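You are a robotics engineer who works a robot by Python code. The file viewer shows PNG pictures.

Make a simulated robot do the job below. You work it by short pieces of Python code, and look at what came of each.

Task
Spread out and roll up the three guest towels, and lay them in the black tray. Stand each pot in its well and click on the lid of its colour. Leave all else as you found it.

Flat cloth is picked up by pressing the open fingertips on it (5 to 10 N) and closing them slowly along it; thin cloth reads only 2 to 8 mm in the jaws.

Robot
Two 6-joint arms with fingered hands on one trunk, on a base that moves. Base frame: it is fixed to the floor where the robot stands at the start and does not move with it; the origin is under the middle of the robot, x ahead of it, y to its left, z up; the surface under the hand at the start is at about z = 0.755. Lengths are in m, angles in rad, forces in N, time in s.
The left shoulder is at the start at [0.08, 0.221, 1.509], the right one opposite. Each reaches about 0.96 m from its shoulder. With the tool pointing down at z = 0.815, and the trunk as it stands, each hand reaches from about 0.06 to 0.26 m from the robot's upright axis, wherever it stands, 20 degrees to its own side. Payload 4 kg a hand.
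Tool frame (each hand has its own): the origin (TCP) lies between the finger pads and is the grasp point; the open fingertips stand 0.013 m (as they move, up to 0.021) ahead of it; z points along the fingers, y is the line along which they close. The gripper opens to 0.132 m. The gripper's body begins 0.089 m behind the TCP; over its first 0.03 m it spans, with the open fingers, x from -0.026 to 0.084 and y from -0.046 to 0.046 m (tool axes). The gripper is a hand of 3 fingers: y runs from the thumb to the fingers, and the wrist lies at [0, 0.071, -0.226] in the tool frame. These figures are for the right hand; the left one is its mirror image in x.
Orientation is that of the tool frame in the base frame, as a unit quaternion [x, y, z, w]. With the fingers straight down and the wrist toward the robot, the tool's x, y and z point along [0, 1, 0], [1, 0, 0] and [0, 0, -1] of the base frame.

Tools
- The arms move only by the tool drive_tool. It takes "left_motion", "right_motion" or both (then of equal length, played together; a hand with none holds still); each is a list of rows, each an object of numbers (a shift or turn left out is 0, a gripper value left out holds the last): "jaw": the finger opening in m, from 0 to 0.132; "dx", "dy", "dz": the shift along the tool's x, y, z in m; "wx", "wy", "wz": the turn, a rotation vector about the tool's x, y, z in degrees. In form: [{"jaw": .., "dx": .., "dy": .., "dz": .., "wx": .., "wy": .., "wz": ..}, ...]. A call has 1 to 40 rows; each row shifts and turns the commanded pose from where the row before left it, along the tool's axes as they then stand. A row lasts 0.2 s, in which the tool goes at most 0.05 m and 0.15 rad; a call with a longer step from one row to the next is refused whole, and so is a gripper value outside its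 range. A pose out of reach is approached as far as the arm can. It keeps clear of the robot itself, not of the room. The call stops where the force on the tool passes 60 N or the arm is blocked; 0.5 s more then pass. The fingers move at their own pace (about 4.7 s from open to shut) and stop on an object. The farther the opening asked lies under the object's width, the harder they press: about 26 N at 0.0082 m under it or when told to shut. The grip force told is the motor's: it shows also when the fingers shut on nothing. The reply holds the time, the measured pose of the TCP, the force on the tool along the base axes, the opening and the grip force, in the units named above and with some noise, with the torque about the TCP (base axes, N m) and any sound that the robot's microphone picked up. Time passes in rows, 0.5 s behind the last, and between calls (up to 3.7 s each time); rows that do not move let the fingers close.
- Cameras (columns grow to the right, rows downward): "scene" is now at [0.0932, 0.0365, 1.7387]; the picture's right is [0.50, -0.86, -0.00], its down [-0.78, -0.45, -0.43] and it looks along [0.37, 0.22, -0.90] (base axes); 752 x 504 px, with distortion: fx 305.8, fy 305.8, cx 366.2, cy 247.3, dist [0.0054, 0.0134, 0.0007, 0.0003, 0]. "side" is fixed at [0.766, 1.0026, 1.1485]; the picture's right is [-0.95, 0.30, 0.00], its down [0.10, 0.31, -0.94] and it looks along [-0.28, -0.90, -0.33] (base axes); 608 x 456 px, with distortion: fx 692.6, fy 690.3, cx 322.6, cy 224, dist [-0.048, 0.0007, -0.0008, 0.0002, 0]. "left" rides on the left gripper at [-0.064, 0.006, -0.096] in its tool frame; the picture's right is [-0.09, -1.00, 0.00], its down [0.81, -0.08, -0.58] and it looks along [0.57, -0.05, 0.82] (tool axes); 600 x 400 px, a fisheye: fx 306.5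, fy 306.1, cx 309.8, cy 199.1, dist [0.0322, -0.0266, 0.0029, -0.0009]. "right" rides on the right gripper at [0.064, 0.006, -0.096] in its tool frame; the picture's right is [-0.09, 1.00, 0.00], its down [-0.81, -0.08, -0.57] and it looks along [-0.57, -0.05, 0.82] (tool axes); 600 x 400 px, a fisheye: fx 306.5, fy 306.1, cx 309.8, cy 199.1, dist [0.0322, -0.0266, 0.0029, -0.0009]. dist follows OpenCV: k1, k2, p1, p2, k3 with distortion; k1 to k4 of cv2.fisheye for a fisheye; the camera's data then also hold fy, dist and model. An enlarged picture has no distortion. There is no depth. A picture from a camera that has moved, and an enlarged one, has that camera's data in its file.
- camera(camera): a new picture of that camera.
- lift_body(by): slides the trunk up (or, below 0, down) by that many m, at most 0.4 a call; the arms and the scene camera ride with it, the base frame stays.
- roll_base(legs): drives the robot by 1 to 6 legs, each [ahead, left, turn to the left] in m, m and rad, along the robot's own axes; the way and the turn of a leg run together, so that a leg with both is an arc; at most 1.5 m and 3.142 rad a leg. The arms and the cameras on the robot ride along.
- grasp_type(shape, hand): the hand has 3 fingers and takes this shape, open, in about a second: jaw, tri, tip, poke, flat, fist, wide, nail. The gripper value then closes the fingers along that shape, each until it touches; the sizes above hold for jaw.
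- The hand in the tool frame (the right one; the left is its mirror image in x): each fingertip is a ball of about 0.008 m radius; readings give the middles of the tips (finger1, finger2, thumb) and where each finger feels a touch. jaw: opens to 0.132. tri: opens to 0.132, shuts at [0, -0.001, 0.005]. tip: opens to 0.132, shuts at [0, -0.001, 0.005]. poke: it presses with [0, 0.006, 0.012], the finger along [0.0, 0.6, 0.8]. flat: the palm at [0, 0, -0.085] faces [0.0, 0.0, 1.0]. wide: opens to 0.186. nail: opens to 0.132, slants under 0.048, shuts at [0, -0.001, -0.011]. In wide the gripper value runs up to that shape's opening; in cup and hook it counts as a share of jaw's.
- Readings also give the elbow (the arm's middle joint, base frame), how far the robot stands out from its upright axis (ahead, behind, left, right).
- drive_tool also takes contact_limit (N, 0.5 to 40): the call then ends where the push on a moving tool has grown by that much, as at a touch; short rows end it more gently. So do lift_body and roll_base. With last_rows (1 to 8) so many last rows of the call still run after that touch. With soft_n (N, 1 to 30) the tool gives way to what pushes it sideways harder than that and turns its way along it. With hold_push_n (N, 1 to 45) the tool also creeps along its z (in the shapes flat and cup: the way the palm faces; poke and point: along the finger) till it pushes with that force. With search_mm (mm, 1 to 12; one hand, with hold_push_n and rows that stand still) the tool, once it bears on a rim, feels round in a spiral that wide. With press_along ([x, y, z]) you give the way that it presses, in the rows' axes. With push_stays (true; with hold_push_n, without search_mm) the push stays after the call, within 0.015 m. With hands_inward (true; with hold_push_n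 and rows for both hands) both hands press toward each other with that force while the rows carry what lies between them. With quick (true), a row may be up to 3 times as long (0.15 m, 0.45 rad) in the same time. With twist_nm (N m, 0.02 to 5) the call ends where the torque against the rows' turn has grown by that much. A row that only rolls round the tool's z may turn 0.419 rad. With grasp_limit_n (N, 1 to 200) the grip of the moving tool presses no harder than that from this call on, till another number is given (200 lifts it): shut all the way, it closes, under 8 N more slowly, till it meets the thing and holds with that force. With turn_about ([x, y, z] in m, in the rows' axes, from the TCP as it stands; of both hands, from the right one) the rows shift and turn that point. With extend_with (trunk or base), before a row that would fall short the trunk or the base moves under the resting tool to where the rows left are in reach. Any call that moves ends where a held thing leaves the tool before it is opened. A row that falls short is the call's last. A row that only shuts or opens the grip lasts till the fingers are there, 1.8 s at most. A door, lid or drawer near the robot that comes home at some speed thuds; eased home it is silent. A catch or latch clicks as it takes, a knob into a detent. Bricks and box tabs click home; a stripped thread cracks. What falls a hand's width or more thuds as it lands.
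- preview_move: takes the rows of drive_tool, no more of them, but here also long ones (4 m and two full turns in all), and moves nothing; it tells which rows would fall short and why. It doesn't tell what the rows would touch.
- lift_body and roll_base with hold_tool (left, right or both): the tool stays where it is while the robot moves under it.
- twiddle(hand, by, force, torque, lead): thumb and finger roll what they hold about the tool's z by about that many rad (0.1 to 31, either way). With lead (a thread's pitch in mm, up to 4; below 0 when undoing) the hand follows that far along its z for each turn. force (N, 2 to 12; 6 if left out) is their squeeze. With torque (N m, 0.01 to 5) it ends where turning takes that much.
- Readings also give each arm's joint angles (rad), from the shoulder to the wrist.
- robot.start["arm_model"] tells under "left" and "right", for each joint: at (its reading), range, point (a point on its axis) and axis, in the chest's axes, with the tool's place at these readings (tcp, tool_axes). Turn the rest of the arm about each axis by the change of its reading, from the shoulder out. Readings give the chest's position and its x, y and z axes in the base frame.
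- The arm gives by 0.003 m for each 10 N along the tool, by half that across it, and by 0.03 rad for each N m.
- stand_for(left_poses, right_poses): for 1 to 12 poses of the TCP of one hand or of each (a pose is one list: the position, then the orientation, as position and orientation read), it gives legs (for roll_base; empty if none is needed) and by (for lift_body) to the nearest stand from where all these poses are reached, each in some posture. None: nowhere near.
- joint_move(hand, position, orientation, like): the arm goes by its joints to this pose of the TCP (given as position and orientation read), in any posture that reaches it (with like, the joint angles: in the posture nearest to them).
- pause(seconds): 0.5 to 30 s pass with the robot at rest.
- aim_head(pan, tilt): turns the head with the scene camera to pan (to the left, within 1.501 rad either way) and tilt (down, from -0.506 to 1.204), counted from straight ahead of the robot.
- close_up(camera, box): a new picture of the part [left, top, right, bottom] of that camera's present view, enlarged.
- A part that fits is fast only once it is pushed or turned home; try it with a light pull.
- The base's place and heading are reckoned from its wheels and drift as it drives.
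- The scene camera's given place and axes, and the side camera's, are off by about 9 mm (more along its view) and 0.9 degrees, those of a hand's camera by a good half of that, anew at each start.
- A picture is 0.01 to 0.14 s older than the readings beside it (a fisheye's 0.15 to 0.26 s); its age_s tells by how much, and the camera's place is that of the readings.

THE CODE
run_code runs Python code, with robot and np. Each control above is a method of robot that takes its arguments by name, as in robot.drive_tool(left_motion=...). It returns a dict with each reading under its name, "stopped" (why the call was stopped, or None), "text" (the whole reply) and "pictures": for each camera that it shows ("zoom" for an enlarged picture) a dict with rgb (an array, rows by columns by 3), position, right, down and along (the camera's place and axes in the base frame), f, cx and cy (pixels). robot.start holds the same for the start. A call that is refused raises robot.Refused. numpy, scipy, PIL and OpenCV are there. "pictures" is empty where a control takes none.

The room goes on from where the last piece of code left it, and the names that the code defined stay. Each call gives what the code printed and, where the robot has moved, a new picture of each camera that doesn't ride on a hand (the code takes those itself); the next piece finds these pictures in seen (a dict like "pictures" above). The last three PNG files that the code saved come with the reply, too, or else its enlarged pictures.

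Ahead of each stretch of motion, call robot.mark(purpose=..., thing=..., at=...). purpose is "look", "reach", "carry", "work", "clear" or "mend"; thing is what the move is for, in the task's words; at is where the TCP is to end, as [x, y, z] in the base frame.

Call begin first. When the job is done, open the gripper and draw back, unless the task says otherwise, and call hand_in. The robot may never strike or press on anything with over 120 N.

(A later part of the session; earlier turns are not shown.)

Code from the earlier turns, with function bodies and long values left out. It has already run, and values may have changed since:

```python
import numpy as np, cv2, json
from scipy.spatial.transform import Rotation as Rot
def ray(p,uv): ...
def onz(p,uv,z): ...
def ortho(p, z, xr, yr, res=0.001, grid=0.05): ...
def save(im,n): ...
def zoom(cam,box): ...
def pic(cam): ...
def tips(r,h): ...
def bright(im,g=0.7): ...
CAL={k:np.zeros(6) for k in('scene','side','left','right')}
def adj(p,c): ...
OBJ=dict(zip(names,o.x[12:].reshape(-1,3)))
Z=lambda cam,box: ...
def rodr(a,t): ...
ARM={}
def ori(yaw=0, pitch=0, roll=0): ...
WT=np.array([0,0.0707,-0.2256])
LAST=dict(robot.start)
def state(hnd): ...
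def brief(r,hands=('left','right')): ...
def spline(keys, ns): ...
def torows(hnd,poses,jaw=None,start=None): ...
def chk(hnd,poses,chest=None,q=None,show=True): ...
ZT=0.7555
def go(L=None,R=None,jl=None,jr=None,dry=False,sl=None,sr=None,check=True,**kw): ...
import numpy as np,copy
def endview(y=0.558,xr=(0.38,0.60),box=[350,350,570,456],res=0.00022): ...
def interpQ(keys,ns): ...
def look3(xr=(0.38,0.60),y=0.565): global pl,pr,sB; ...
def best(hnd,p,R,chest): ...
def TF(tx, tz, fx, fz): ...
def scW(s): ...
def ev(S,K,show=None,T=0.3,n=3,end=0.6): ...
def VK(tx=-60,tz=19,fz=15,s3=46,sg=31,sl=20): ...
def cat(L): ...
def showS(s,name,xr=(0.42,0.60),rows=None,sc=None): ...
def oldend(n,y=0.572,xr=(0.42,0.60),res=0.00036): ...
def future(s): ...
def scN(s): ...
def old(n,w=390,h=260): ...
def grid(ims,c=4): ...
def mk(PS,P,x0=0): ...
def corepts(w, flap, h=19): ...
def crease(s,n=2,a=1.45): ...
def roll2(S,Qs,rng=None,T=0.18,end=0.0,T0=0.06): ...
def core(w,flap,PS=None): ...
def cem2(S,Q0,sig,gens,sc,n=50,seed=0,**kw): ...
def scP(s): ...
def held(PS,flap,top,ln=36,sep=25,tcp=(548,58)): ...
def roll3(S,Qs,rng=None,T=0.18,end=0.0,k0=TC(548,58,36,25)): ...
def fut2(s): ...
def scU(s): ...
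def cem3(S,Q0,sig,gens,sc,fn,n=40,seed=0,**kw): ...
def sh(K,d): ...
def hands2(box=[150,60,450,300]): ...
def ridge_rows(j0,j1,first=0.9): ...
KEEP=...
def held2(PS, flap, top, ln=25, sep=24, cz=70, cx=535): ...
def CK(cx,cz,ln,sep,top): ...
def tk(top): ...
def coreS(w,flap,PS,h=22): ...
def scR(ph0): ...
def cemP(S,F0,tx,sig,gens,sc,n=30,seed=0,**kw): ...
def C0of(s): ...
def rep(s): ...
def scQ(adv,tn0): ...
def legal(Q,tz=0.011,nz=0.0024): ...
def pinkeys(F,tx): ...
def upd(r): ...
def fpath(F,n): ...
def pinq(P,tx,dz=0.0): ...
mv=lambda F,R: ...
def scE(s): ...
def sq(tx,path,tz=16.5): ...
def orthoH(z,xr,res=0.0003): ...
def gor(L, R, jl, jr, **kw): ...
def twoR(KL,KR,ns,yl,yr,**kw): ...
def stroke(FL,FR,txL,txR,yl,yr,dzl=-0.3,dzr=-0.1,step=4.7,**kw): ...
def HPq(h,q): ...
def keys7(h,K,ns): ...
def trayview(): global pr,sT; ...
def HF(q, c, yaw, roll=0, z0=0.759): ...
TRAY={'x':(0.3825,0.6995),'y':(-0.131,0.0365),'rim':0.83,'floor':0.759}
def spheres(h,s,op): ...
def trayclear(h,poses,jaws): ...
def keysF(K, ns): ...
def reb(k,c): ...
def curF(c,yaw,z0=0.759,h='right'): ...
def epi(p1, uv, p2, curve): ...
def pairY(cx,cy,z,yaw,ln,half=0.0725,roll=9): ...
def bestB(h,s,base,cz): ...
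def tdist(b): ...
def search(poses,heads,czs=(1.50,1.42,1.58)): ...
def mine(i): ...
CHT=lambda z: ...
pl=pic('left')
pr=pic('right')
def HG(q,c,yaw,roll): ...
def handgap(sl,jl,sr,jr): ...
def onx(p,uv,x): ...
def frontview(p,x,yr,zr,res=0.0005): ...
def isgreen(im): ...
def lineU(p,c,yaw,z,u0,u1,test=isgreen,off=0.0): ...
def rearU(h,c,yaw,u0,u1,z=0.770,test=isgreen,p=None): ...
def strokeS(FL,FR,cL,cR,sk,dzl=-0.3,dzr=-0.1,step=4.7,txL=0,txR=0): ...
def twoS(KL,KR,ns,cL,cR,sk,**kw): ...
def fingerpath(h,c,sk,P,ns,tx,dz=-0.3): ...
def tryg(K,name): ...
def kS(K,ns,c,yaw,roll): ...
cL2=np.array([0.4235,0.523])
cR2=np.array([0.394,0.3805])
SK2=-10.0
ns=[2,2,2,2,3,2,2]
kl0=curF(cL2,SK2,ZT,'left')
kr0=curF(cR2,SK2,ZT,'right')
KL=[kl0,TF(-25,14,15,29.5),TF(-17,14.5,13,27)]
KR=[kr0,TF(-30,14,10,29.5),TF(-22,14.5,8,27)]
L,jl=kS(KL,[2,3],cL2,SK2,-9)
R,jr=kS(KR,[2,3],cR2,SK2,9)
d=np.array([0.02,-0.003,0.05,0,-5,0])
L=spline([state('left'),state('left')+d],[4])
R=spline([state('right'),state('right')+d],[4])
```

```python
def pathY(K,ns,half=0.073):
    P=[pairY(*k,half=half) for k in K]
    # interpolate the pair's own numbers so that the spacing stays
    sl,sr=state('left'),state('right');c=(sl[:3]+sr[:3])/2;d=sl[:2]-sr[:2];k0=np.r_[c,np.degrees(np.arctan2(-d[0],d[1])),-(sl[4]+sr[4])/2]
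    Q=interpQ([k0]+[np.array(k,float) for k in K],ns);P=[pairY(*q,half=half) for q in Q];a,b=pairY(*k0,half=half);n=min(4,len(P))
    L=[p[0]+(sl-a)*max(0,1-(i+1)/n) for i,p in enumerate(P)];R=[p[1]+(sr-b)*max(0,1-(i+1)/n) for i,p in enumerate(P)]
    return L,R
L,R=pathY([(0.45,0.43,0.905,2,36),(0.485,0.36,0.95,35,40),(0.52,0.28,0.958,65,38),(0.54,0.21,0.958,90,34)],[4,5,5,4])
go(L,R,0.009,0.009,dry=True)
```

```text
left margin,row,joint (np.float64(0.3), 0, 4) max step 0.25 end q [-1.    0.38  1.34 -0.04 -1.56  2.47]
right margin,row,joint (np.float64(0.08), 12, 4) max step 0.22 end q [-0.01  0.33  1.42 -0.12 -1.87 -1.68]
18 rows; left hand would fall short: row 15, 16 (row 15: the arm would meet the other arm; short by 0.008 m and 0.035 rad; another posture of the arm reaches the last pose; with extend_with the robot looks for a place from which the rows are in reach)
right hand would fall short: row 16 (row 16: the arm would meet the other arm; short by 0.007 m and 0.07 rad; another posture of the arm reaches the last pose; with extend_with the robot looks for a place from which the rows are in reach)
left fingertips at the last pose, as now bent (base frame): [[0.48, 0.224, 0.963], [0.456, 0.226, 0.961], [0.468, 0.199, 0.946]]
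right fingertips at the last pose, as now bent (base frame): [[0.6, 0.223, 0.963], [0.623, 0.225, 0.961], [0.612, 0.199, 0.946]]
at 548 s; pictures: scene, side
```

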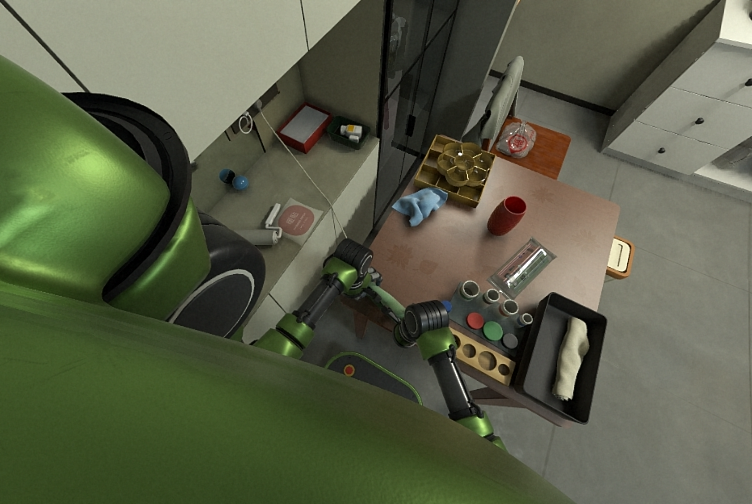

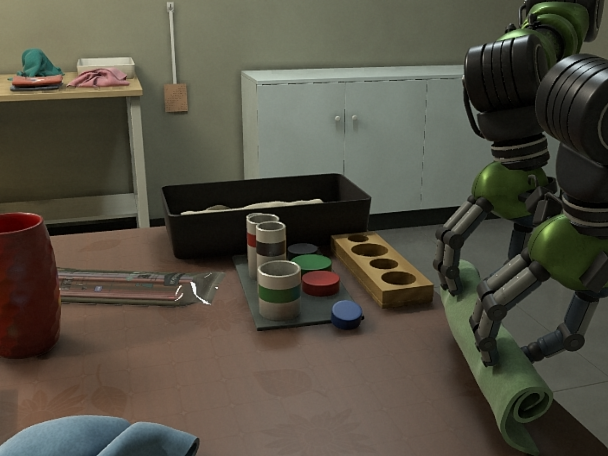

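```python
def links(h,s,base,cz):
    Rb=Rot.from_euler('z',-base[2],degrees=True).as_matrix();ch=np.array([0.0035,0,cz])
    p=Rb@(np.array(s[:3])-[base[0],base[1],0]);Rm=Rb@ori(*s[3:6]);m,q=best(h,p,Rm,ch)
    if q is None:return -9,None
    A=ARM[h];t=q[:2]-A['at'][:2];S=A['pt'][1];E=S+rodr(A['ax'][0],t[0])@rodr(A['ax'][1],t[1])@(A['pt'][2]-S)
    W=p+Rm@WT;return m,np.array([S+ch,E+ch,W,p+Rm@np.array([0,0.03,-0.14])])
def armgap(a,b,base,cz=1.50):
    ml,A=links('left',a,base,cz);mr,B=links('right',b,base,cz)
    if A is None or B is None:return -9,-9
    f=lambda X:np.concatenate([X[i]+(X[i+1]-X[i])*np.linspace(0,1,20)[:,None] for i in range(3)])
    return round(min(ml,mr),2),round(float(np.linalg.norm(f(A)[:,None]-f(B)[None],axis=2).min()),3)
print([armgap(a,b,(0.07,0.36,-0.5))[1] for a,b in zip(L,R)])
PS_=[pairY(0.54,-0.055,0.955,90,33),pairY(0.54,-0.05,0.86,90,33),pairY(0.54,-0.005,0.787,90,33),pairY(0.54,-0.03,0.83,90,33)]
for b in[(0.07,0.10,0),(0.07,0.04,0),(0.07,-0.02,0),(0.07,-0.08,0),(0.07,0.04,15),(0.07,-0.04,15),(0.07,-0.10,15),(0.07,-0.06,30),(0.07,-0.16,30),(0.12,-0.28,45)]:
    print(b,[armgap(a,c,b) for a,c in PS_])
```

```text
[0.19, 0.19, 0.19, 0.19, 0.19, 0.19, 0.19, 0.19, 0.19, 0.187, 0.17, 0.149, 0.128, 0.104, 0.08, 0.056, 0.031, 0.006]
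(0.07, 0.1, 0) [(np.float64(0.14), 0.005), (np.float64(0.42), 0.048), (np.float64(0.57), 0.109), (np.float64(0.52), 0.07)]
(0.07, 0.04, 0) [(np.float64(0.13), 0.03), (np.float64(0.42), 0.058), (np.float64(0.57), 0.121), (np.float64(0.52), 0.081)]
(0.07, -0.02, 0) [(np.float64(0.13), 0.054), (np.float64(0.43), 0.075), (np.float64(0.31), 0.146), (np.float64(0.55), 0.098)]
(0.07, -0.08, 0) [(np.float64(0.15), 0.075), (np.float64(0.46), 0.096), (-9, -9), (np.float64(0.6), 0.119)]
(0.07, 0.04, 15) [(np.float64(0.07), 0.022), (np.float64(0.35), 0.039), (np.float64(0.59), 0.094), (np.float64(0.44), 0.062)]
(0.07, -0.04, 15) [(np.float64(0.07), 0.057), (np.float64(0.34), 0.067), (np.float64(0.61), 0.116), (np.float64(0.44), 0.086)]
(0.07, -0.1, 15) [(np.float64(0.07), 0.081), (np.float64(0.36), 0.091), (np.float64(0.67), 0.136), (np.float64(0.47), 0.107)]
(0.07, -0.06, 30) [(np.float64(0.03), 0.054), (np.float64(0.31), 0.06), (np.float64(0.54), 0.105), (np.float64(0.4), 0.078)]
(0.07, -0.16, 30) [(np.float64(0.04), 0.097), (np.float64(0.32), 0.102), (np.float64(0.59), 0.137), (np.float64(0.42), 0.115)]
(0.12, -0.28, 45) [(np.float64(0.0), 0.139), (np.float64(0.28), 0.142), (np.float64(0.55), 0.164), (np.float64(0.38), 0.151)]
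at 548 s; pictures: none, as the robot has not moved
```

```python
sF_=pic('scene');sF_=adj(sF_,CAL['scene']) if 'scene' in CAL else sF_
save(np.hstack([bright(ortho(sF_,0.0,(-0.1,1.3),(-0.9,0.8),0.002,0.1),0.55)]),'o1.png')
out=[]
PS_=[pairY(0.54,-0.06,0.905,85,32),pairY(0.54,-0.055,0.85,90,32),pairY(0.54,-0.03,0.81,90,32),pairY(0.54,-0.005,0.787,90,32),pairY(0.54,-0.035,0.87,90,30)]
for cz in(1.50,1.53,1.56):
  for hd in(0,10,20,30,40):
    for bx in(0.0,0.04,0.07,0.11):
      for by in np.arange(-0.32,0.06,0.04):
        if tdist((bx,by))<0.29:continue
        g=np.array([armgap(a,c,(bx,by,hd),cz) for a,c in PS_]).min(0)
        if g[0]>0.1 and g[1]>0.11:out.append((cz,hd,bx,round(by,2),g[0],g[1]))
for o in sorted(out,key=lambda o:-o[3])[:25]:print(np.round(o,3).tolist())
```

```text
[1.5, 20.0, 0.07, -0.16, 0.19, 0.111]
[1.5, 30.0, 0.04, -0.2, 0.2, 0.114]
[1.5, 30.0, 0.07, -0.2, 0.17, 0.117]
[1.53, 30.0, 0.07, -0.2, 0.26, 0.124]
[1.53, 40.0, 0.04, -0.2, 0.25, 0.112]
[1.53, 40.0, 0.07, -0.2, 0.23, 0.115]
[1.56, 40.0, 0.07, -0.2, 0.32, 0.12]
[1.5, 30.0, 0.07, -0.24, 0.18, 0.131]
[1.5, 40.0, 0.04, -0.24, 0.17, 0.119]
[1.5, 40.0, 0.07, -0.24, 0.15, 0.123]
[1.53, 40.0, 0.04, -0.24, 0.26, 0.126]
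[1.53, 40.0, 0.07, -0.24, 0.24, 0.129]
[1.5, 30.0, 0.11, -0.28, 0.17, 0.148]
[1.5, 40.0, 0.04, -0.28, 0.19, 0.132]
[1.5, 40.0, 0.07, -0.28, 0.17, 0.136]
[1.5, 40.0, 0.11, -0.28, 0.14, 0.143]
[1.53, 40.0, 0.11, -0.28, 0.23, 0.147]
[1.5, 40.0, 0.07, -0.32, 0.19, 0.147]
[1.5, 40.0, 0.11, -0.32, 0.16, 0.154]
at 548 s; pictures: o1.png
```

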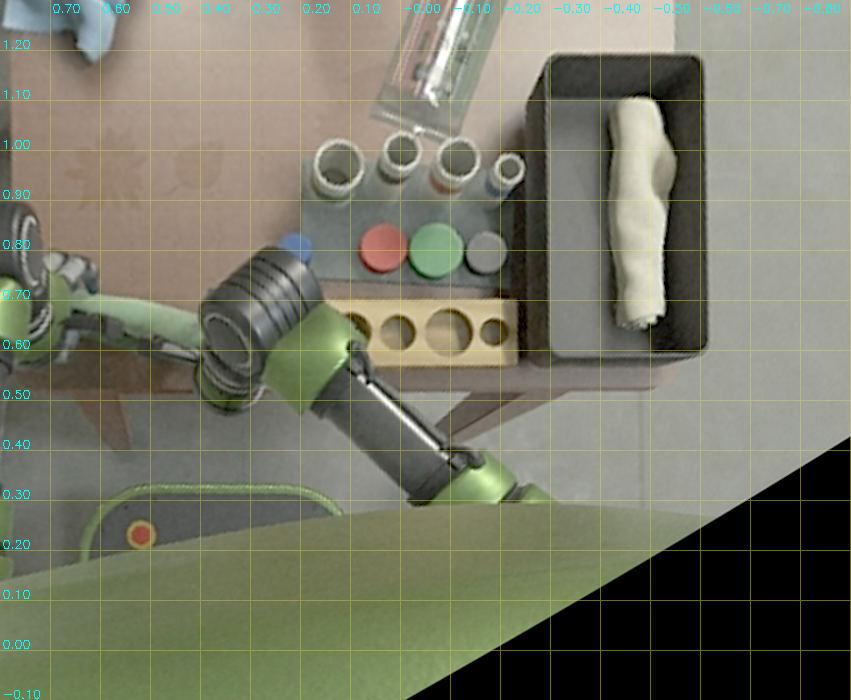

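```python
dS=pic('side');print(onz(dS,(568,280),0.0),onz(dS,(560,200),0.0))
L,R=pathY([(0.455,0.43,0.905,2,36),(0.51,0.36,0.95,30,38),(0.567,0.281,0.957,57,35)],[4,5,5])
print([armgap(a,b,(0.07,0.36,-0.5))[1] for a,b in zip(L,R)]);chk('left',L);chk('right',R)
robot.mark(purpose='carry',thing='green guest towel',at=[0.613,-0.005,0.787])
gor(L,R,0.009,0.009)
save(bright(Z('side',[150,40,470,330])['rgb']),'e1.png');hands2([100,20,500,340])
```

```text
[-0.9699 -1.1717  0.    ] [-1.6157 -2.1361  0.    ]
[0.19, 0.19, 0.19, 0.19, 0.19, 0.19, 0.19, 0.19, 0.19, 0.19, 0.183, 0.166, 0.148, 0.129]
left margin,row,joint (np.float64(0.29), 10, 4) max step 0.20 end q [-0.8   0.1   1.72  0.07 -1.68  1.71]
right margin,row,joint (np.float64(0.07), 12, 4) max step 0.19 end q [-0.05  0.25  1.53 -0.01 -1.93 -1.04]
t 552.7 stopped None
  left [0.5067 0.3207 0.9563] [ 56.9 -34.8  -8.9] jaw 0.0099 grip 3.5 F [-1.2, -0.8, 1.9]
  right [0.6281 0.2406 0.9566] [ 56.5 -34.9   9.1] jaw 0.0112 grip 5.2 F [0.2, 0.2, -0.3]
at 553 s; pictures: scene, side, e1.png, h1.png
```

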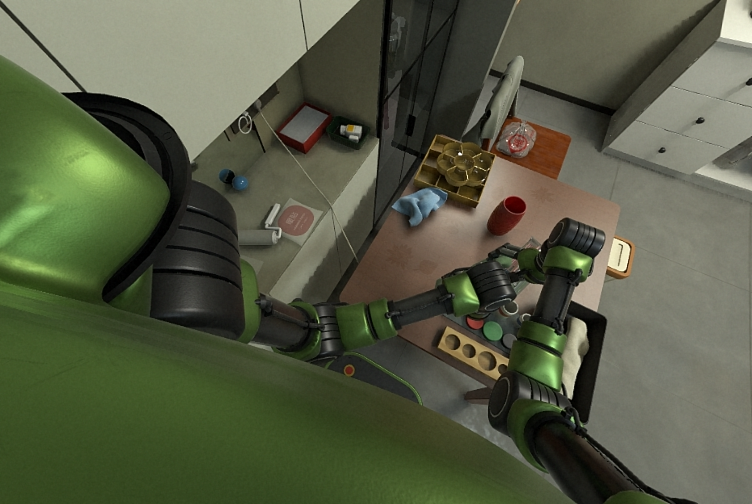

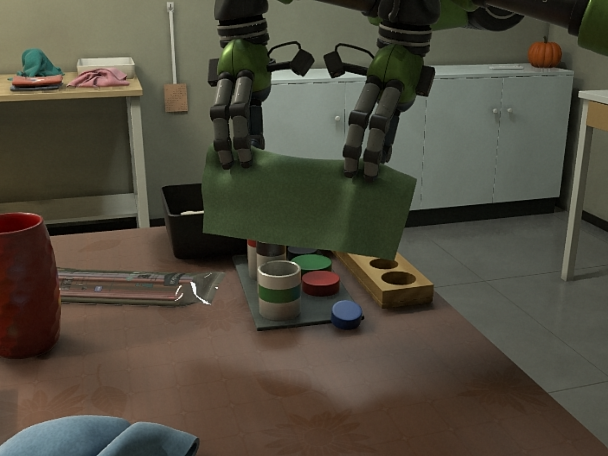

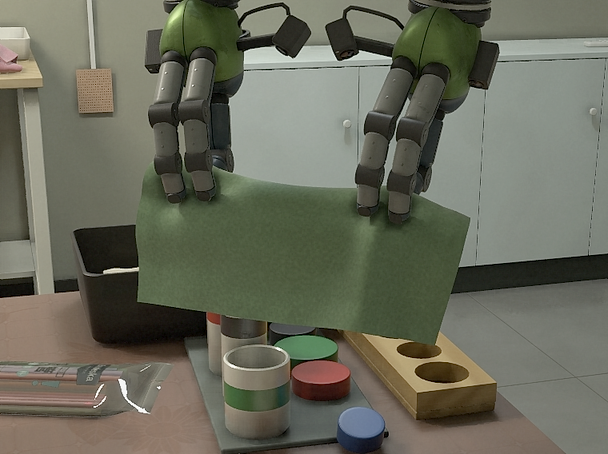

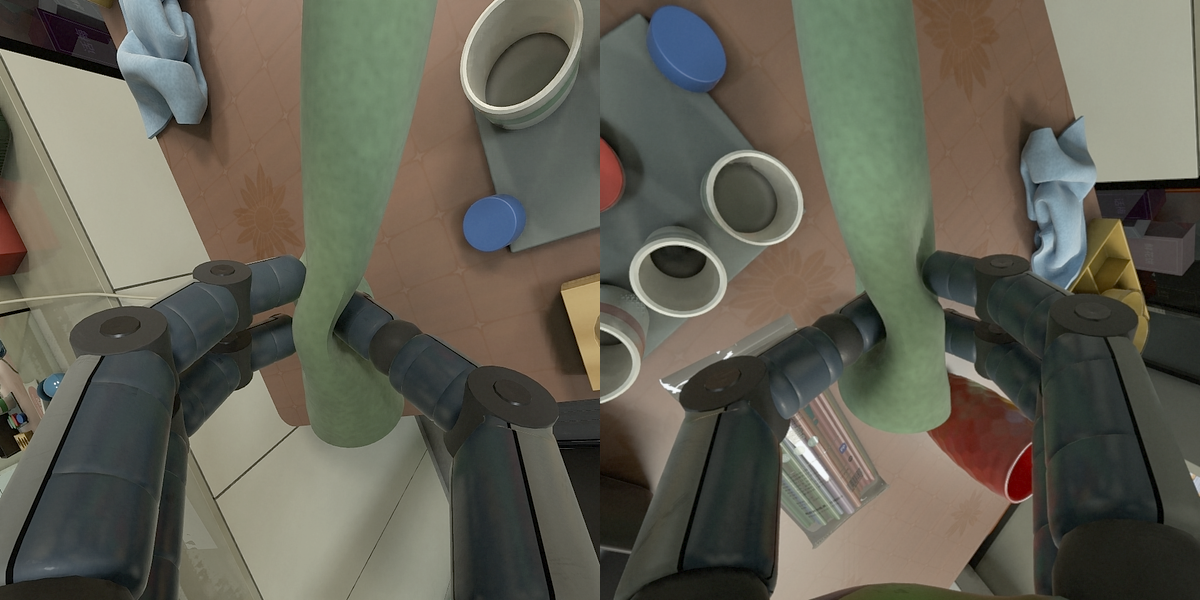

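```python
dS=adj(pic('side'),CAL['side'])
def onplane(p,uv,c,n):
    d=ray(p,uv);t=((np.array(c)-p['position'])@n)/(d@n);return p['position']+d*t[:,None]
n=np.array([np.cos(np.radians(57)),np.sin(np.radians(57)),0])
for o in(0.0,0.015,0.03):print(np.round(onplane(dS,[(203,232),(300,244),(394,256),(206,150),(417,179)],np.array([0.567,0.281,0.9])+o*n,n),3).tolist())
```

```text
[[0.674, 0.212, 0.864], [0.57, 0.279, 0.862], [0.477, 0.339, 0.86], [0.666, 0.217, 0.966], [0.459, 0.351, 0.951]]
[[0.676, 0.228, 0.87], [0.574, 0.294, 0.868], [0.483, 0.353, 0.866], [0.668, 0.233, 0.97], [0.465, 0.365, 0.955]]
[[0.677, 0.245, 0.876], [0.578, 0.309, 0.874], [0.489, 0.367, 0.872], [0.67, 0.25, 0.974], [0.472, 0.379, 0.96]]
at 553 s; pictures: none, as the robot has not moved
```

```python
def leg(bx,by,hd):
    x,y,h=LAST['robot x, y, heading'];th=np.radians(hd)-h;D=np.array([bx-x,by-y]);a=-h-th/2
    v=np.array([[np.cos(a),-np.sin(a)],[np.sin(a),np.cos(a)]])@D*(1 if abs(th)<1e-6 else (th/2)/np.sin(th/2));return [float(v[0]),float(v[1]),float(th)]
r=upd(robot.lift_body(by=0.03));brief(r)
lg=leg(0.07,-0.20,30);print(lg)
r=upd(robot.roll_base(legs=[lg]));brief(r);print(r['robot x, y, heading'],r['chest position'])
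pl=pic('left');pr=pic('right');save(np.hstack([bright(pl['rgb']),bright(pr['rgb'])]),'h1.png')
```

```text
t 554.2 stopped None
  left [0.5069 0.3204 0.9859] [ 56.9 -34.8  -8.8] jaw 0.0099 grip 3.2 F [-1.6, -0.8, 1.6]
  right [0.6286 0.2406 0.9859] [ 56.5 -34.9   9.1] jaw 0.0112 grip 4.9 F [-0.2, 0.2, -0.6]
[-0.14449497069757414, -0.5479421956034964, 0.5325987755982988]
t 557.7 stopped None
  left [ 0.461  -0.0116  0.986 ] [ 86.9 -34.8  -8.9] jaw 0.0099 grip 2.3 F [-0.8, -1.5, 1.6]
  right [ 0.6063 -0.0196  0.9862] [ 86.7 -34.8   9.1] jaw 0.0112 grip 5.0 F [-0.4, 0.0, -0.4]
[0.0664, -0.1961, 0.52] [0.0673, -0.1934, 1.5307]
at 559 s; pictures: scene, side, h1.png
```

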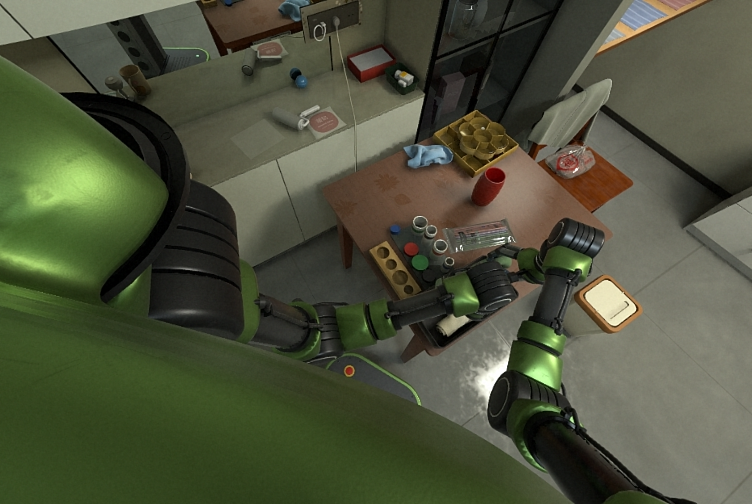

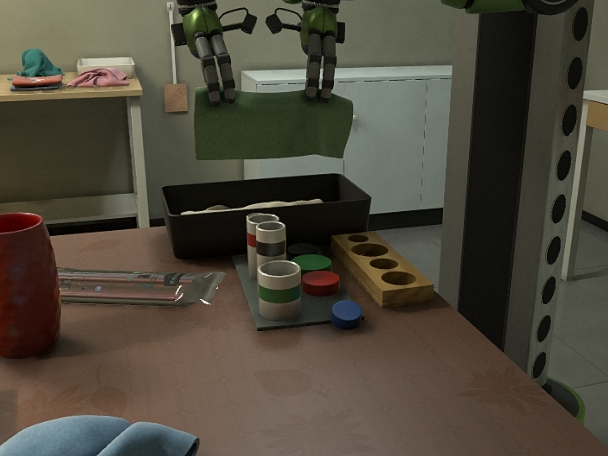

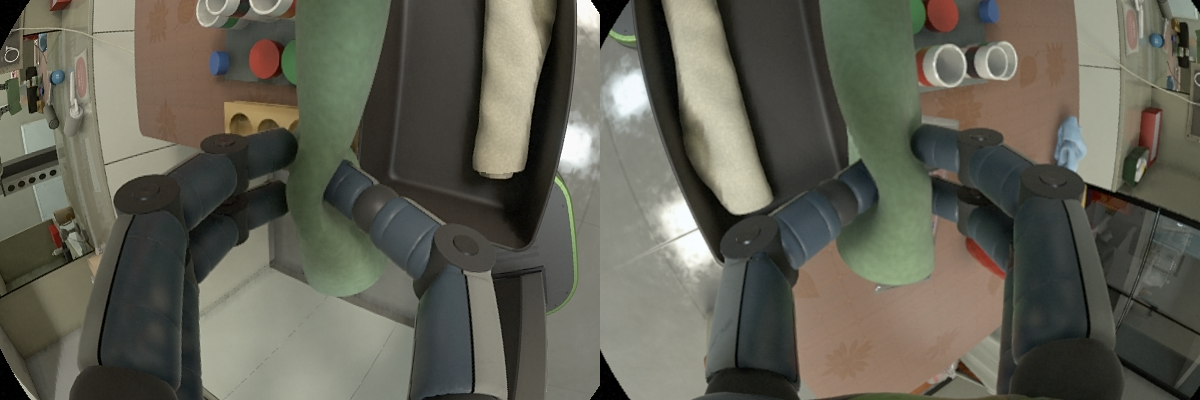

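```python
def drawtray(im,xr,yr,res,T=TRAY):
    f=lambda x,y:(int((yr[1]-y)/res),int((xr[1]-x)/res));cv2.rectangle(im,f(T['x'][1],T['y'][1]),f(T['x'][0],T['y'][0]),(255,0,0),1);return im
xr,yr=(0.36,0.73),(-0.16,0.30)
sT=Z('scene',[360,205,520,365])
ims=[drawtray(bright(ortho(p,0.83,xr,yr,0.0008,0.02),0.55),xr,yr,0.0008) for p in(pl,pr,sT)]
for im in ims:
    for c in[(0.5885,0.2507),(0.5853,0.1923),(0.582,0.132)]:cv2.circle(im,(int((yr[1]-c[1])/0.0008),int((xr[1]-c[0])/0.0008)),2,(255,0,0),-1)
save(np.hstack(ims),'o1.png');save(bright(sT['rgb']),'t1.png');print(OBJ)
```

```text
{'rFL': array([0.4581, 0.2648, 0.7811]), 'rNL': array([0.3862, 0.2638, 0.781 ]), 'rFR': array([0.4587, 0.0498, 0.7813]), 'rNR': array([0.387 , 0.0494, 0.7811]), 'w1': array([0.4225, 0.2319, 0.7811]), 'w2': array([0.4226, 0.1798, 0.7811]), 'w3': array([0.4228, 0.1239, 0.7812]), 'w4': array([0.4229, 0.074 , 0.7811]), 'pG': array([0.5885, 0.2507, 0.822 ]), 'pK': array([0.5853, 0.1923, 0.8568]), 'pR': array([0.582 , 0.132 , 0.8474]), 'lB': array([0.5156, 0.2929, 0.7755]), 'lR': array([0.5184, 0.1941, 0.7773]), 'lG': array([0.515 , 0.1362, 0.777 ]), 'lK': array([0.5123, 0.0805, 0.777 ]), 'tA': array([0.6438, 0.3401, 0.7671])}
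at 563 s; pictures: o1.png, t1.png
```

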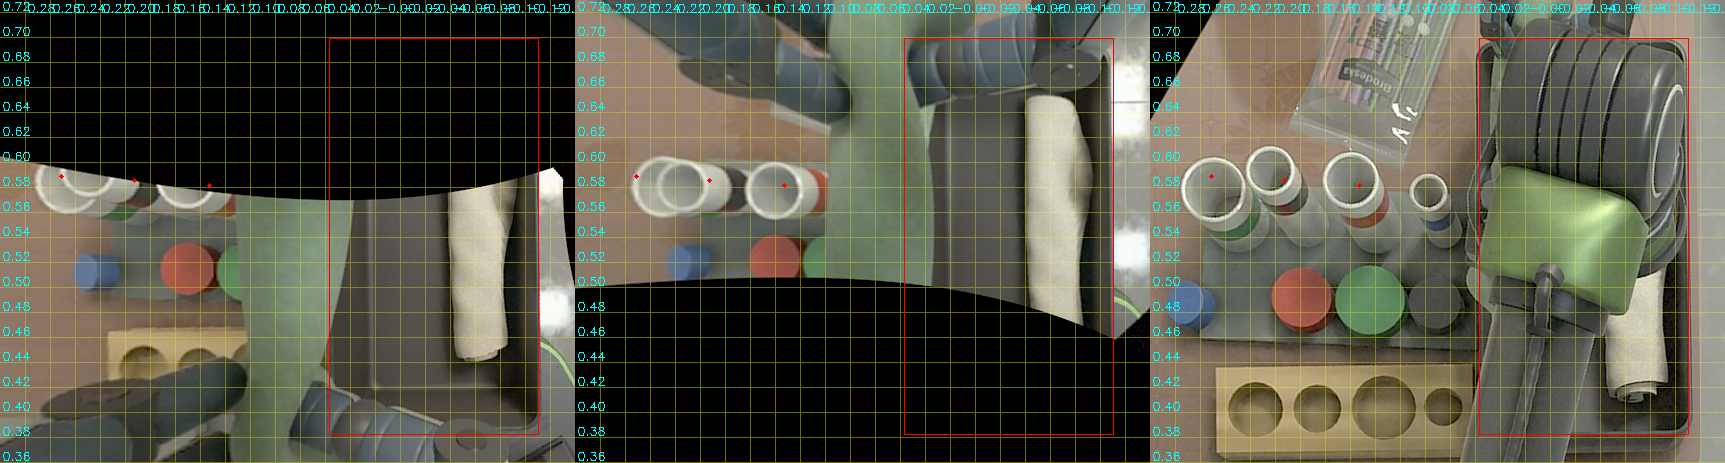

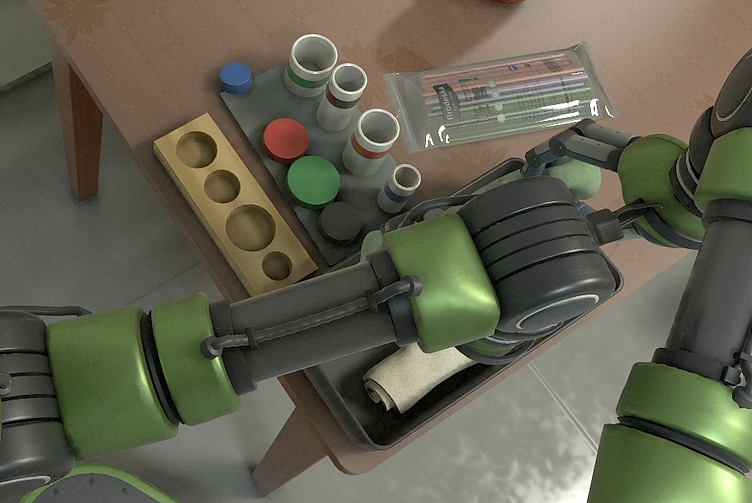

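```python
def rollgap(h,poses,jaws,c=(-0.078,0.781),r0=0.024):
    o=[]
    for s,j in zip(poses,np.broadcast_to(jaws,len(poses))):
        C,r=spheres(h,s,j);o.append(round(float((np.hypot(C[:,1]-c[0],C[:,2]-c[1])-r-r0).min()),3))
    return o
L,R=pathY([(0.543,-0.050,0.905,90,33),(0.543,-0.056,0.856,90,32),(0.543,-0.046,0.826,90,31),(0.543,-0.026,0.800,90,31),(0.543,-0.007,0.788,90,32)],[4,3,2,3,3])
B_=(0.0664,-0.1961,np.degrees(0.52))
print(trayclear('left',L,0.011),trayclear('right',R,0.011));print(rollgap('left',L,0.011));print([armgap(a,b,B_,1.53) for a,b in zip(L,R)][::2])
print(robot.preview_move(left_motion=torows('left',L),right_motion=torows('right',R))['text'])
```

```text
(0.0075, 14, np.int64(14), array([0.457, 0.014, 0.81 ])) (0.0075, 14, np.int64(5), array([0.629, 0.014, 0.81 ]))
[0.144, 0.121, 0.1, 0.081, 0.063, 0.047, 0.032, 0.017, 0.007, -0.0, -0.005, -0.008, -0.011, -0.015, -0.015]
[(np.float64(0.13), 0.122), (np.float64(0.24), 0.112), (np.float64(0.34), 0.114), (np.float64(0.44), 0.121), (np.float64(0.54), 0.135), (np.float64(0.64), 0.147), (np.float64(0.58), 0.157), (np.float64(0.43), 0.167)]
every row is in reach
left fingertips at the last pose, as now bent (base frame): [[0.482, 0.003, 0.793], [0.459, 0.005, 0.789], [0.47, -0.018, 0.779]]
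right fingertips at the last pose, as now bent (base frame): [[0.603, 0.004, 0.793], [0.627, 0.005, 0.79], [0.615, -0.017, 0.78]]
at 564 s; pictures: scene, side
```

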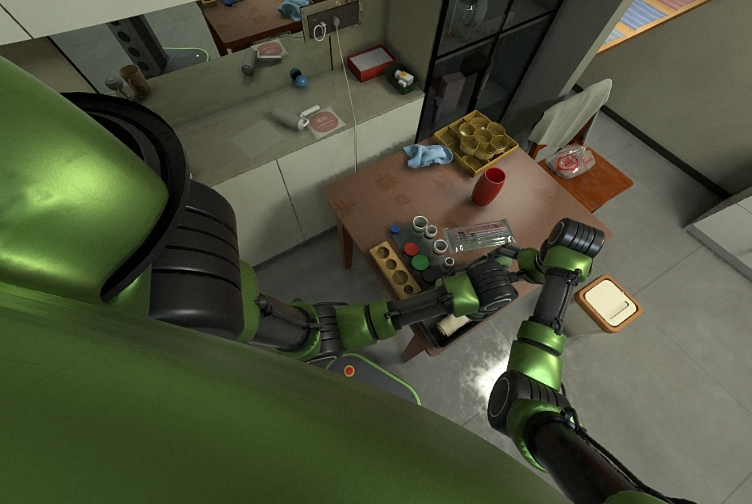

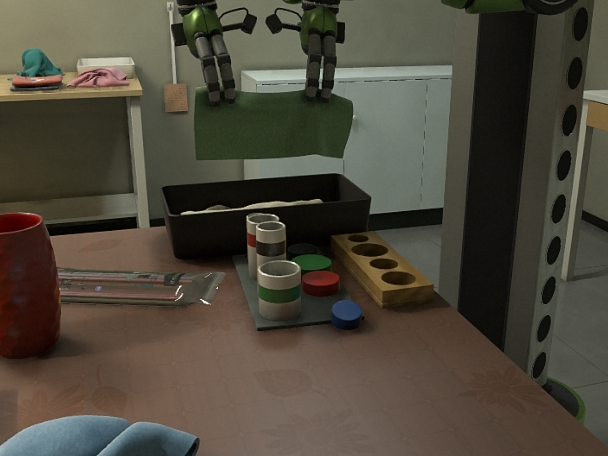

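```python
Lrest,Rrest=L[7:],R[7:]
gor(L[:7],R[:7],None,None)
pl=pic('left');pr=pic('right');save(np.hstack([bright(pl['rgb']),bright(pr['rgb'])]),'h1.png')
sT=Z('scene',[385,255,505,365]);save(bright(sT['rgb'],0.55),'t1.png')
save(bright(Z('side',[150,110,390,290])['rgb']),'e1.png')
```

```text
t 566.3 stopped None
  left [ 0.4703 -0.0578  0.8563] [ 90.  -32.1  -8.8] jaw 0.0099 grip 2.9 F [-0.6, -1.4, 2.2]
  right [ 0.6163 -0.0578  0.8559] [ 89.8 -32.1   8.9] jaw 0.0112 grip 5.0 F [-0.6, 0.2, -0.2]
at 566 s; pictures: scene, side, h1.png, t1.png, e1.png
```

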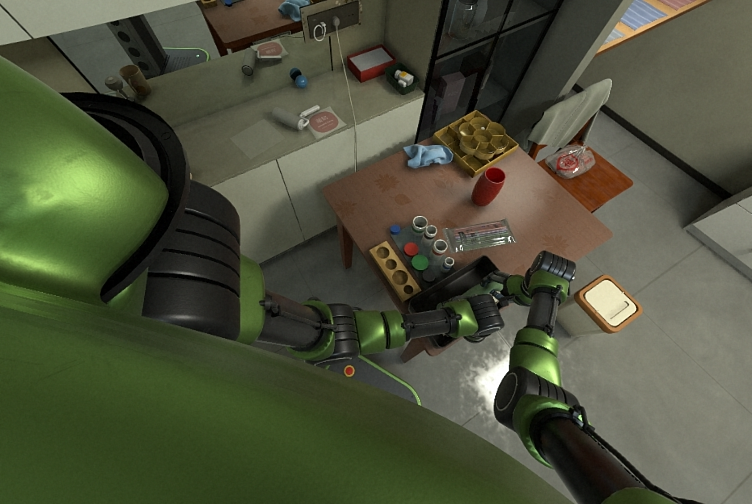

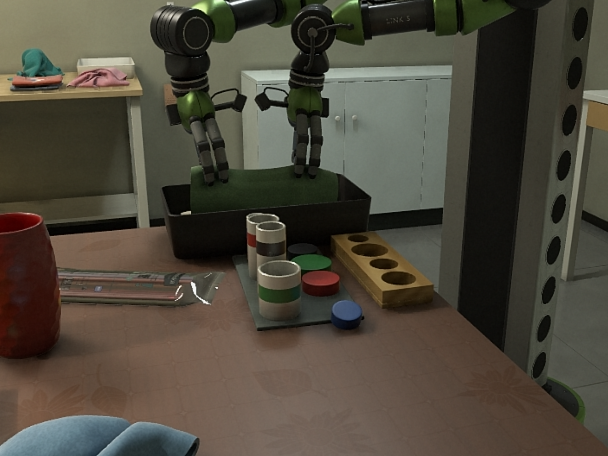

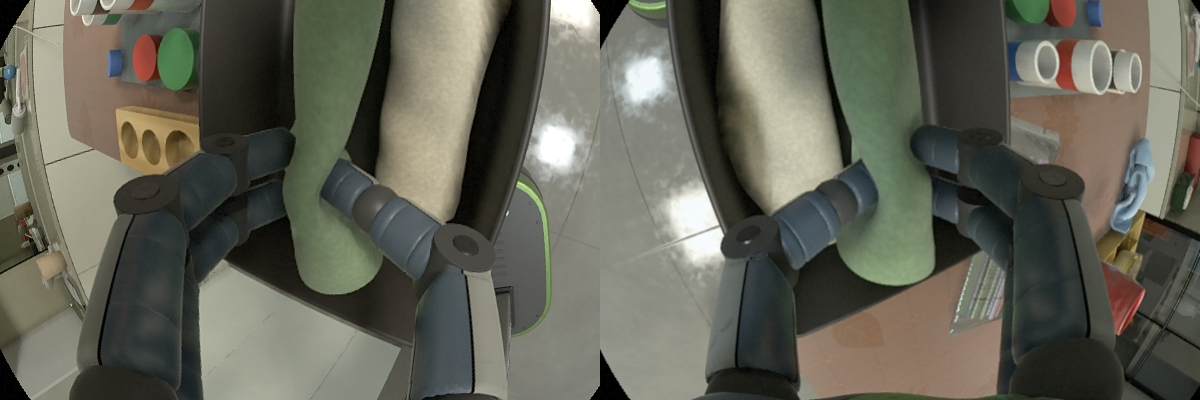

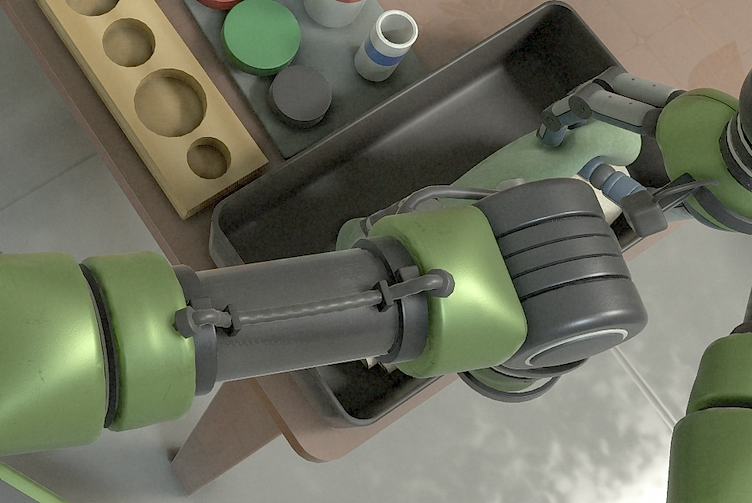

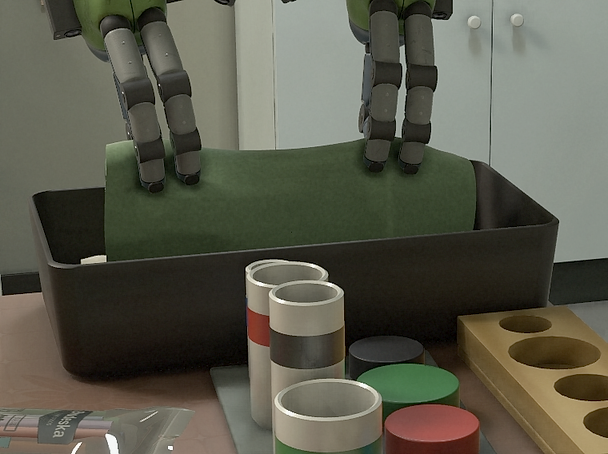

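```python
L,R=pathY([(0.543,-0.046,0.839,90,32),(0.543,-0.030,0.815,90,31),(0.543,-0.016,0.796,90,31),(0.543,-0.005,0.788,90,32)],[2,2,2,2])
print(trayclear('left',L,0.011),trayclear('right',R,0.011))
gor(L,R,None,None)
pl=pic('left');pr=pic('right');save(np.hstack([bright(pl['rgb']),bright(pr['rgb'])]),'h1.png')
sT=Z('scene',[385,255,505,365]);save(bright(sT['rgb'],0.55),'t1.png')
```

```text
(0.0055, 7, np.int64(14), array([0.457, 0.016, 0.81 ])) (0.0055, 7, np.int64(5), array([0.629, 0.016, 0.81 ]))
t 569.2 stopped None
  left [ 0.4702 -0.0056  0.789 ] [ 89.9 -31.7  -9.4] jaw 0.0099 grip 1.9 F [-1.1, -2.1, 3.1]
  right [ 0.6155 -0.0044  0.7884] [ 90.1 -32.2   9.2] jaw 0.0112 grip 4.8 F [-0.2, -0.2, 0.4]
at 569 s; pictures: scene, side, h1.png, t1.png
```

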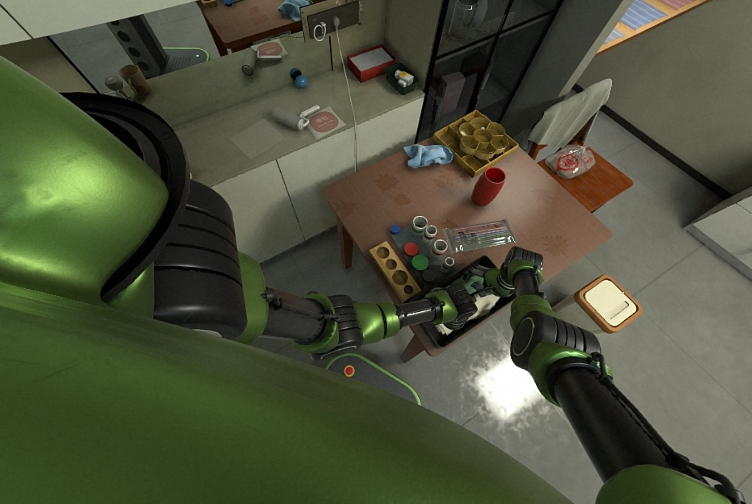

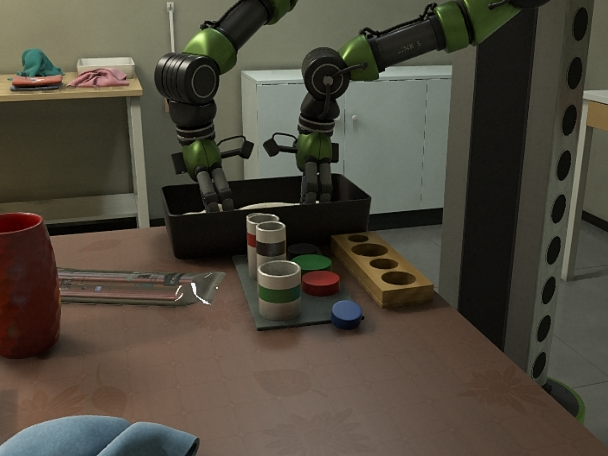

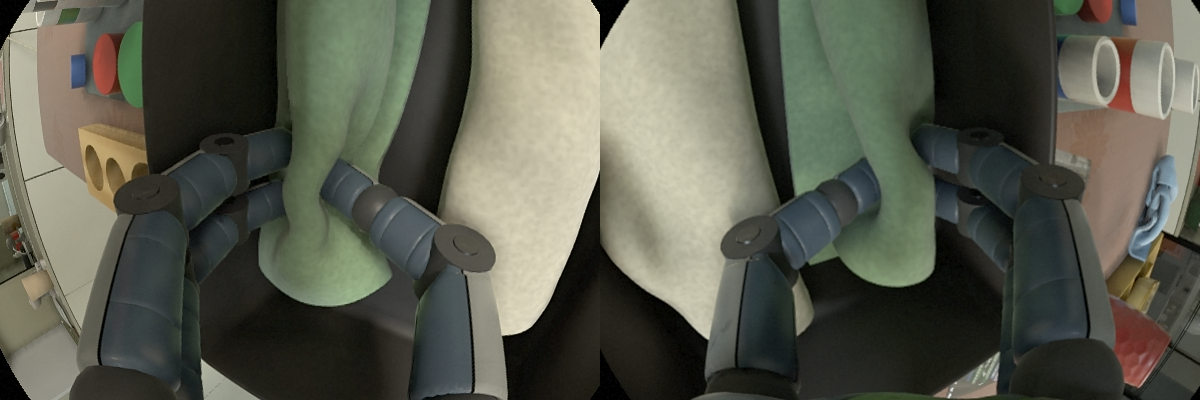

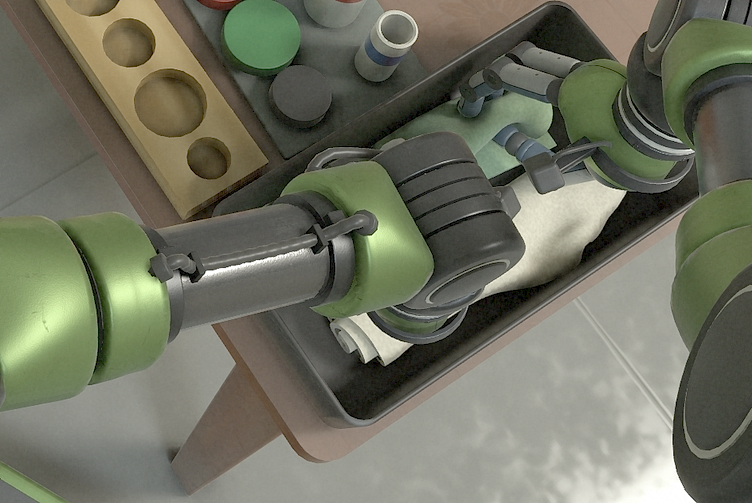

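```python
xr,yr=(0.38,0.70),(-0.13,0.04)
save(np.hstack([bright(ortho(p,z_,xr,yr,0.0005,0.02),0.55) for p,z_ in((pl,0.764),(pr,0.764),(sT,0.78))]),'o1.png')
zl=zoom('left',[200,0,500,330]);zr=zoom('right',[100,0,400,330]);save(np.hstack([bright(zl['rgb'],0.55),bright(zr['rgb'],0.55)]),'h1.png')
```

```text
at 569 s; pictures: o1.png, h1.png
```

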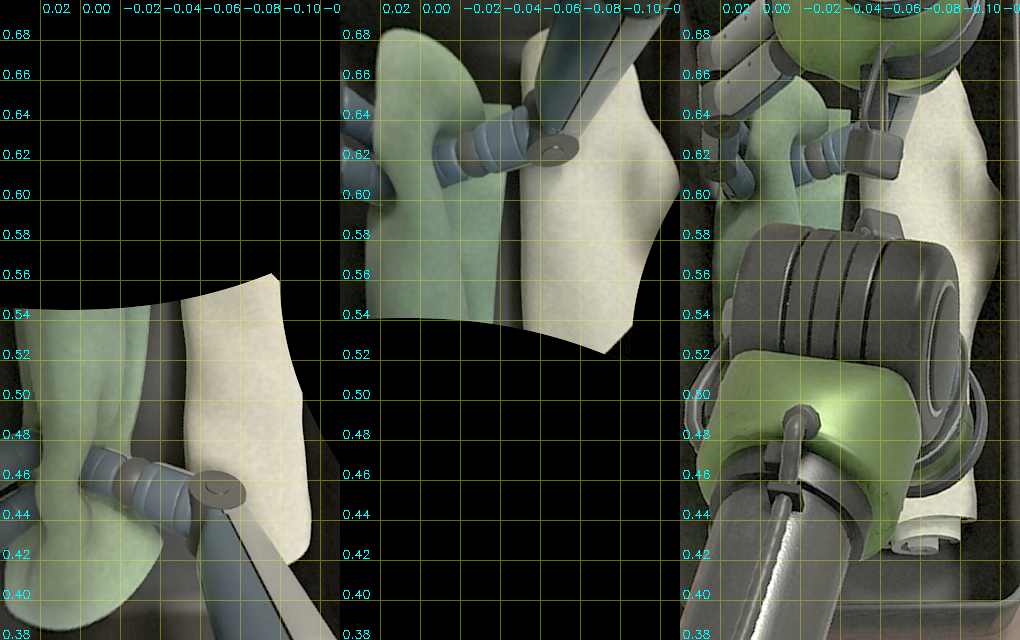

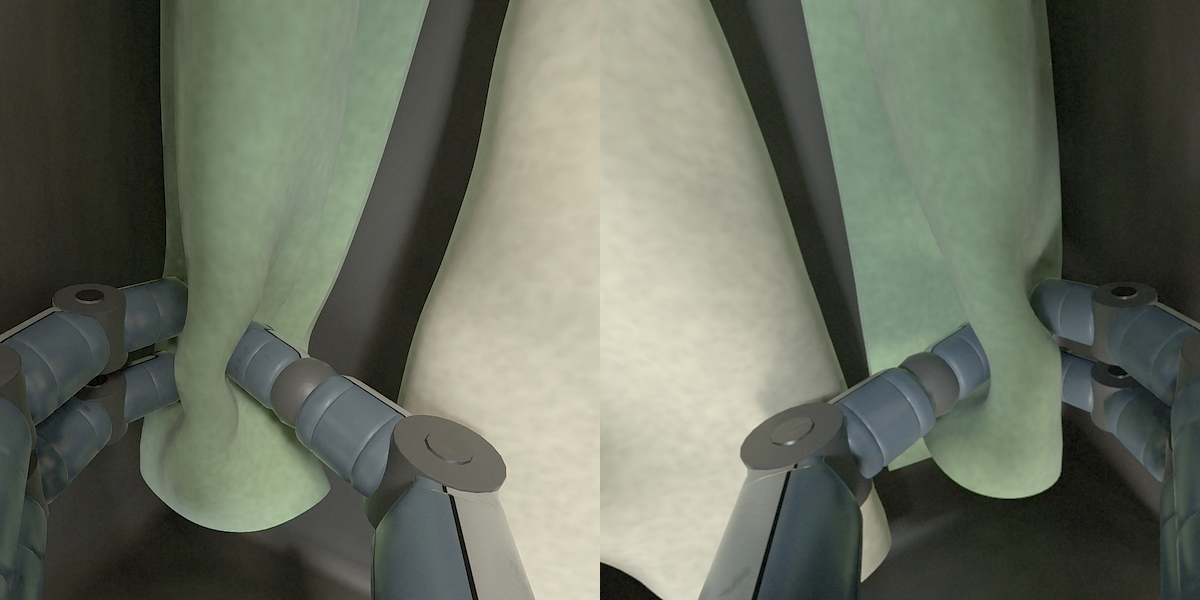

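```python
cl=np.array([0.4702,0.0]);cr=np.array([0.6155,0.0])
kl0=curF(cl,90,0.759,'left');kr0=curF(cr,90,0.759,'right');print(np.round(kl0,1),np.round(kr0,1))
K=[TF(-26,17,9,39),TF(-35,21,9,49),TF(-38,56,4,84)]
L,jl=keysF([k+(cl[0],cl[1],90,-9) for k in [kl0]+K],[3,3,3]);R,jr=keysF([k+(cr[0],cr[1],90,9) for k in [kr0]+K],[3,3,3])
L2=spline([L[-1],[0.452,0.02,0.90,74,-31,-10],[0.42,0.09,0.94,52,-33,-10]],[3,3]);R2=spline([R[-1],[0.615,-0.045,0.90,74,-31,9],[0.61,-0.10,0.94,52,-33,9]],[3,3])
print(trayclear('left',L+L2,jl+[jl[-1]]*6),trayclear('right',R+R2,jr+[jr[-1]]*6),[armgap(a,b,B_,1.53) for a,b in zip(L+L2,R+R2)][::3])
robot.mark(purpose='clear',thing='green guest towel',at=[0.61,-0.10,0.94])
gor(L+L2,R+R2,jl+[jl[-1]]*6,jr+[jr[-1]]*6)
pl=pic('left');pr=pic('right');save(np.hstack([bright(pl['rgb']),bright(pr['rgb'])]),'h1.png')
sT=Z('scene',[385,255,505,365]);save(bright(sT['rgb'],0.55),'t1.png')
save(np.hstack([bright(ortho(p,0.782,xr,yr,0.0005,0.02),0.55) for p in (pl,pr,sT)]),'o1.png')
```

```text
[ 8.  33.1 31.7 26.4] [ 9.7 33.  32.2 27.7]
(0.0063, 0, np.int64(14), array([0.457, 0.015, 0.812])) (0.0056, 0, np.int64(5), array([0.629, 0.016, 0.812])) [(np.float64(0.45), 0.165), (np.float64(0.53), 0.16), (np.float64(0.68), 0.151), (np.float64(0.44), 0.149), (np.float64(0.19), 0.232)]
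t 573.0 stopped None
  left [0.4198 0.09   0.94  ] [ 51.8 -33.   -9.7] jaw 0.0329 grip 0.2 F [0.4, -1.1, 0.5]
  right [ 0.6093 -0.1001  0.9409] [ 51.9 -32.8   8.7] jaw 0.0329 grip 0.1 F [-0.3, 0.3, 0.3]
at 573 s; pictures: scene, side, h1.png, t1.png, o1.png
```

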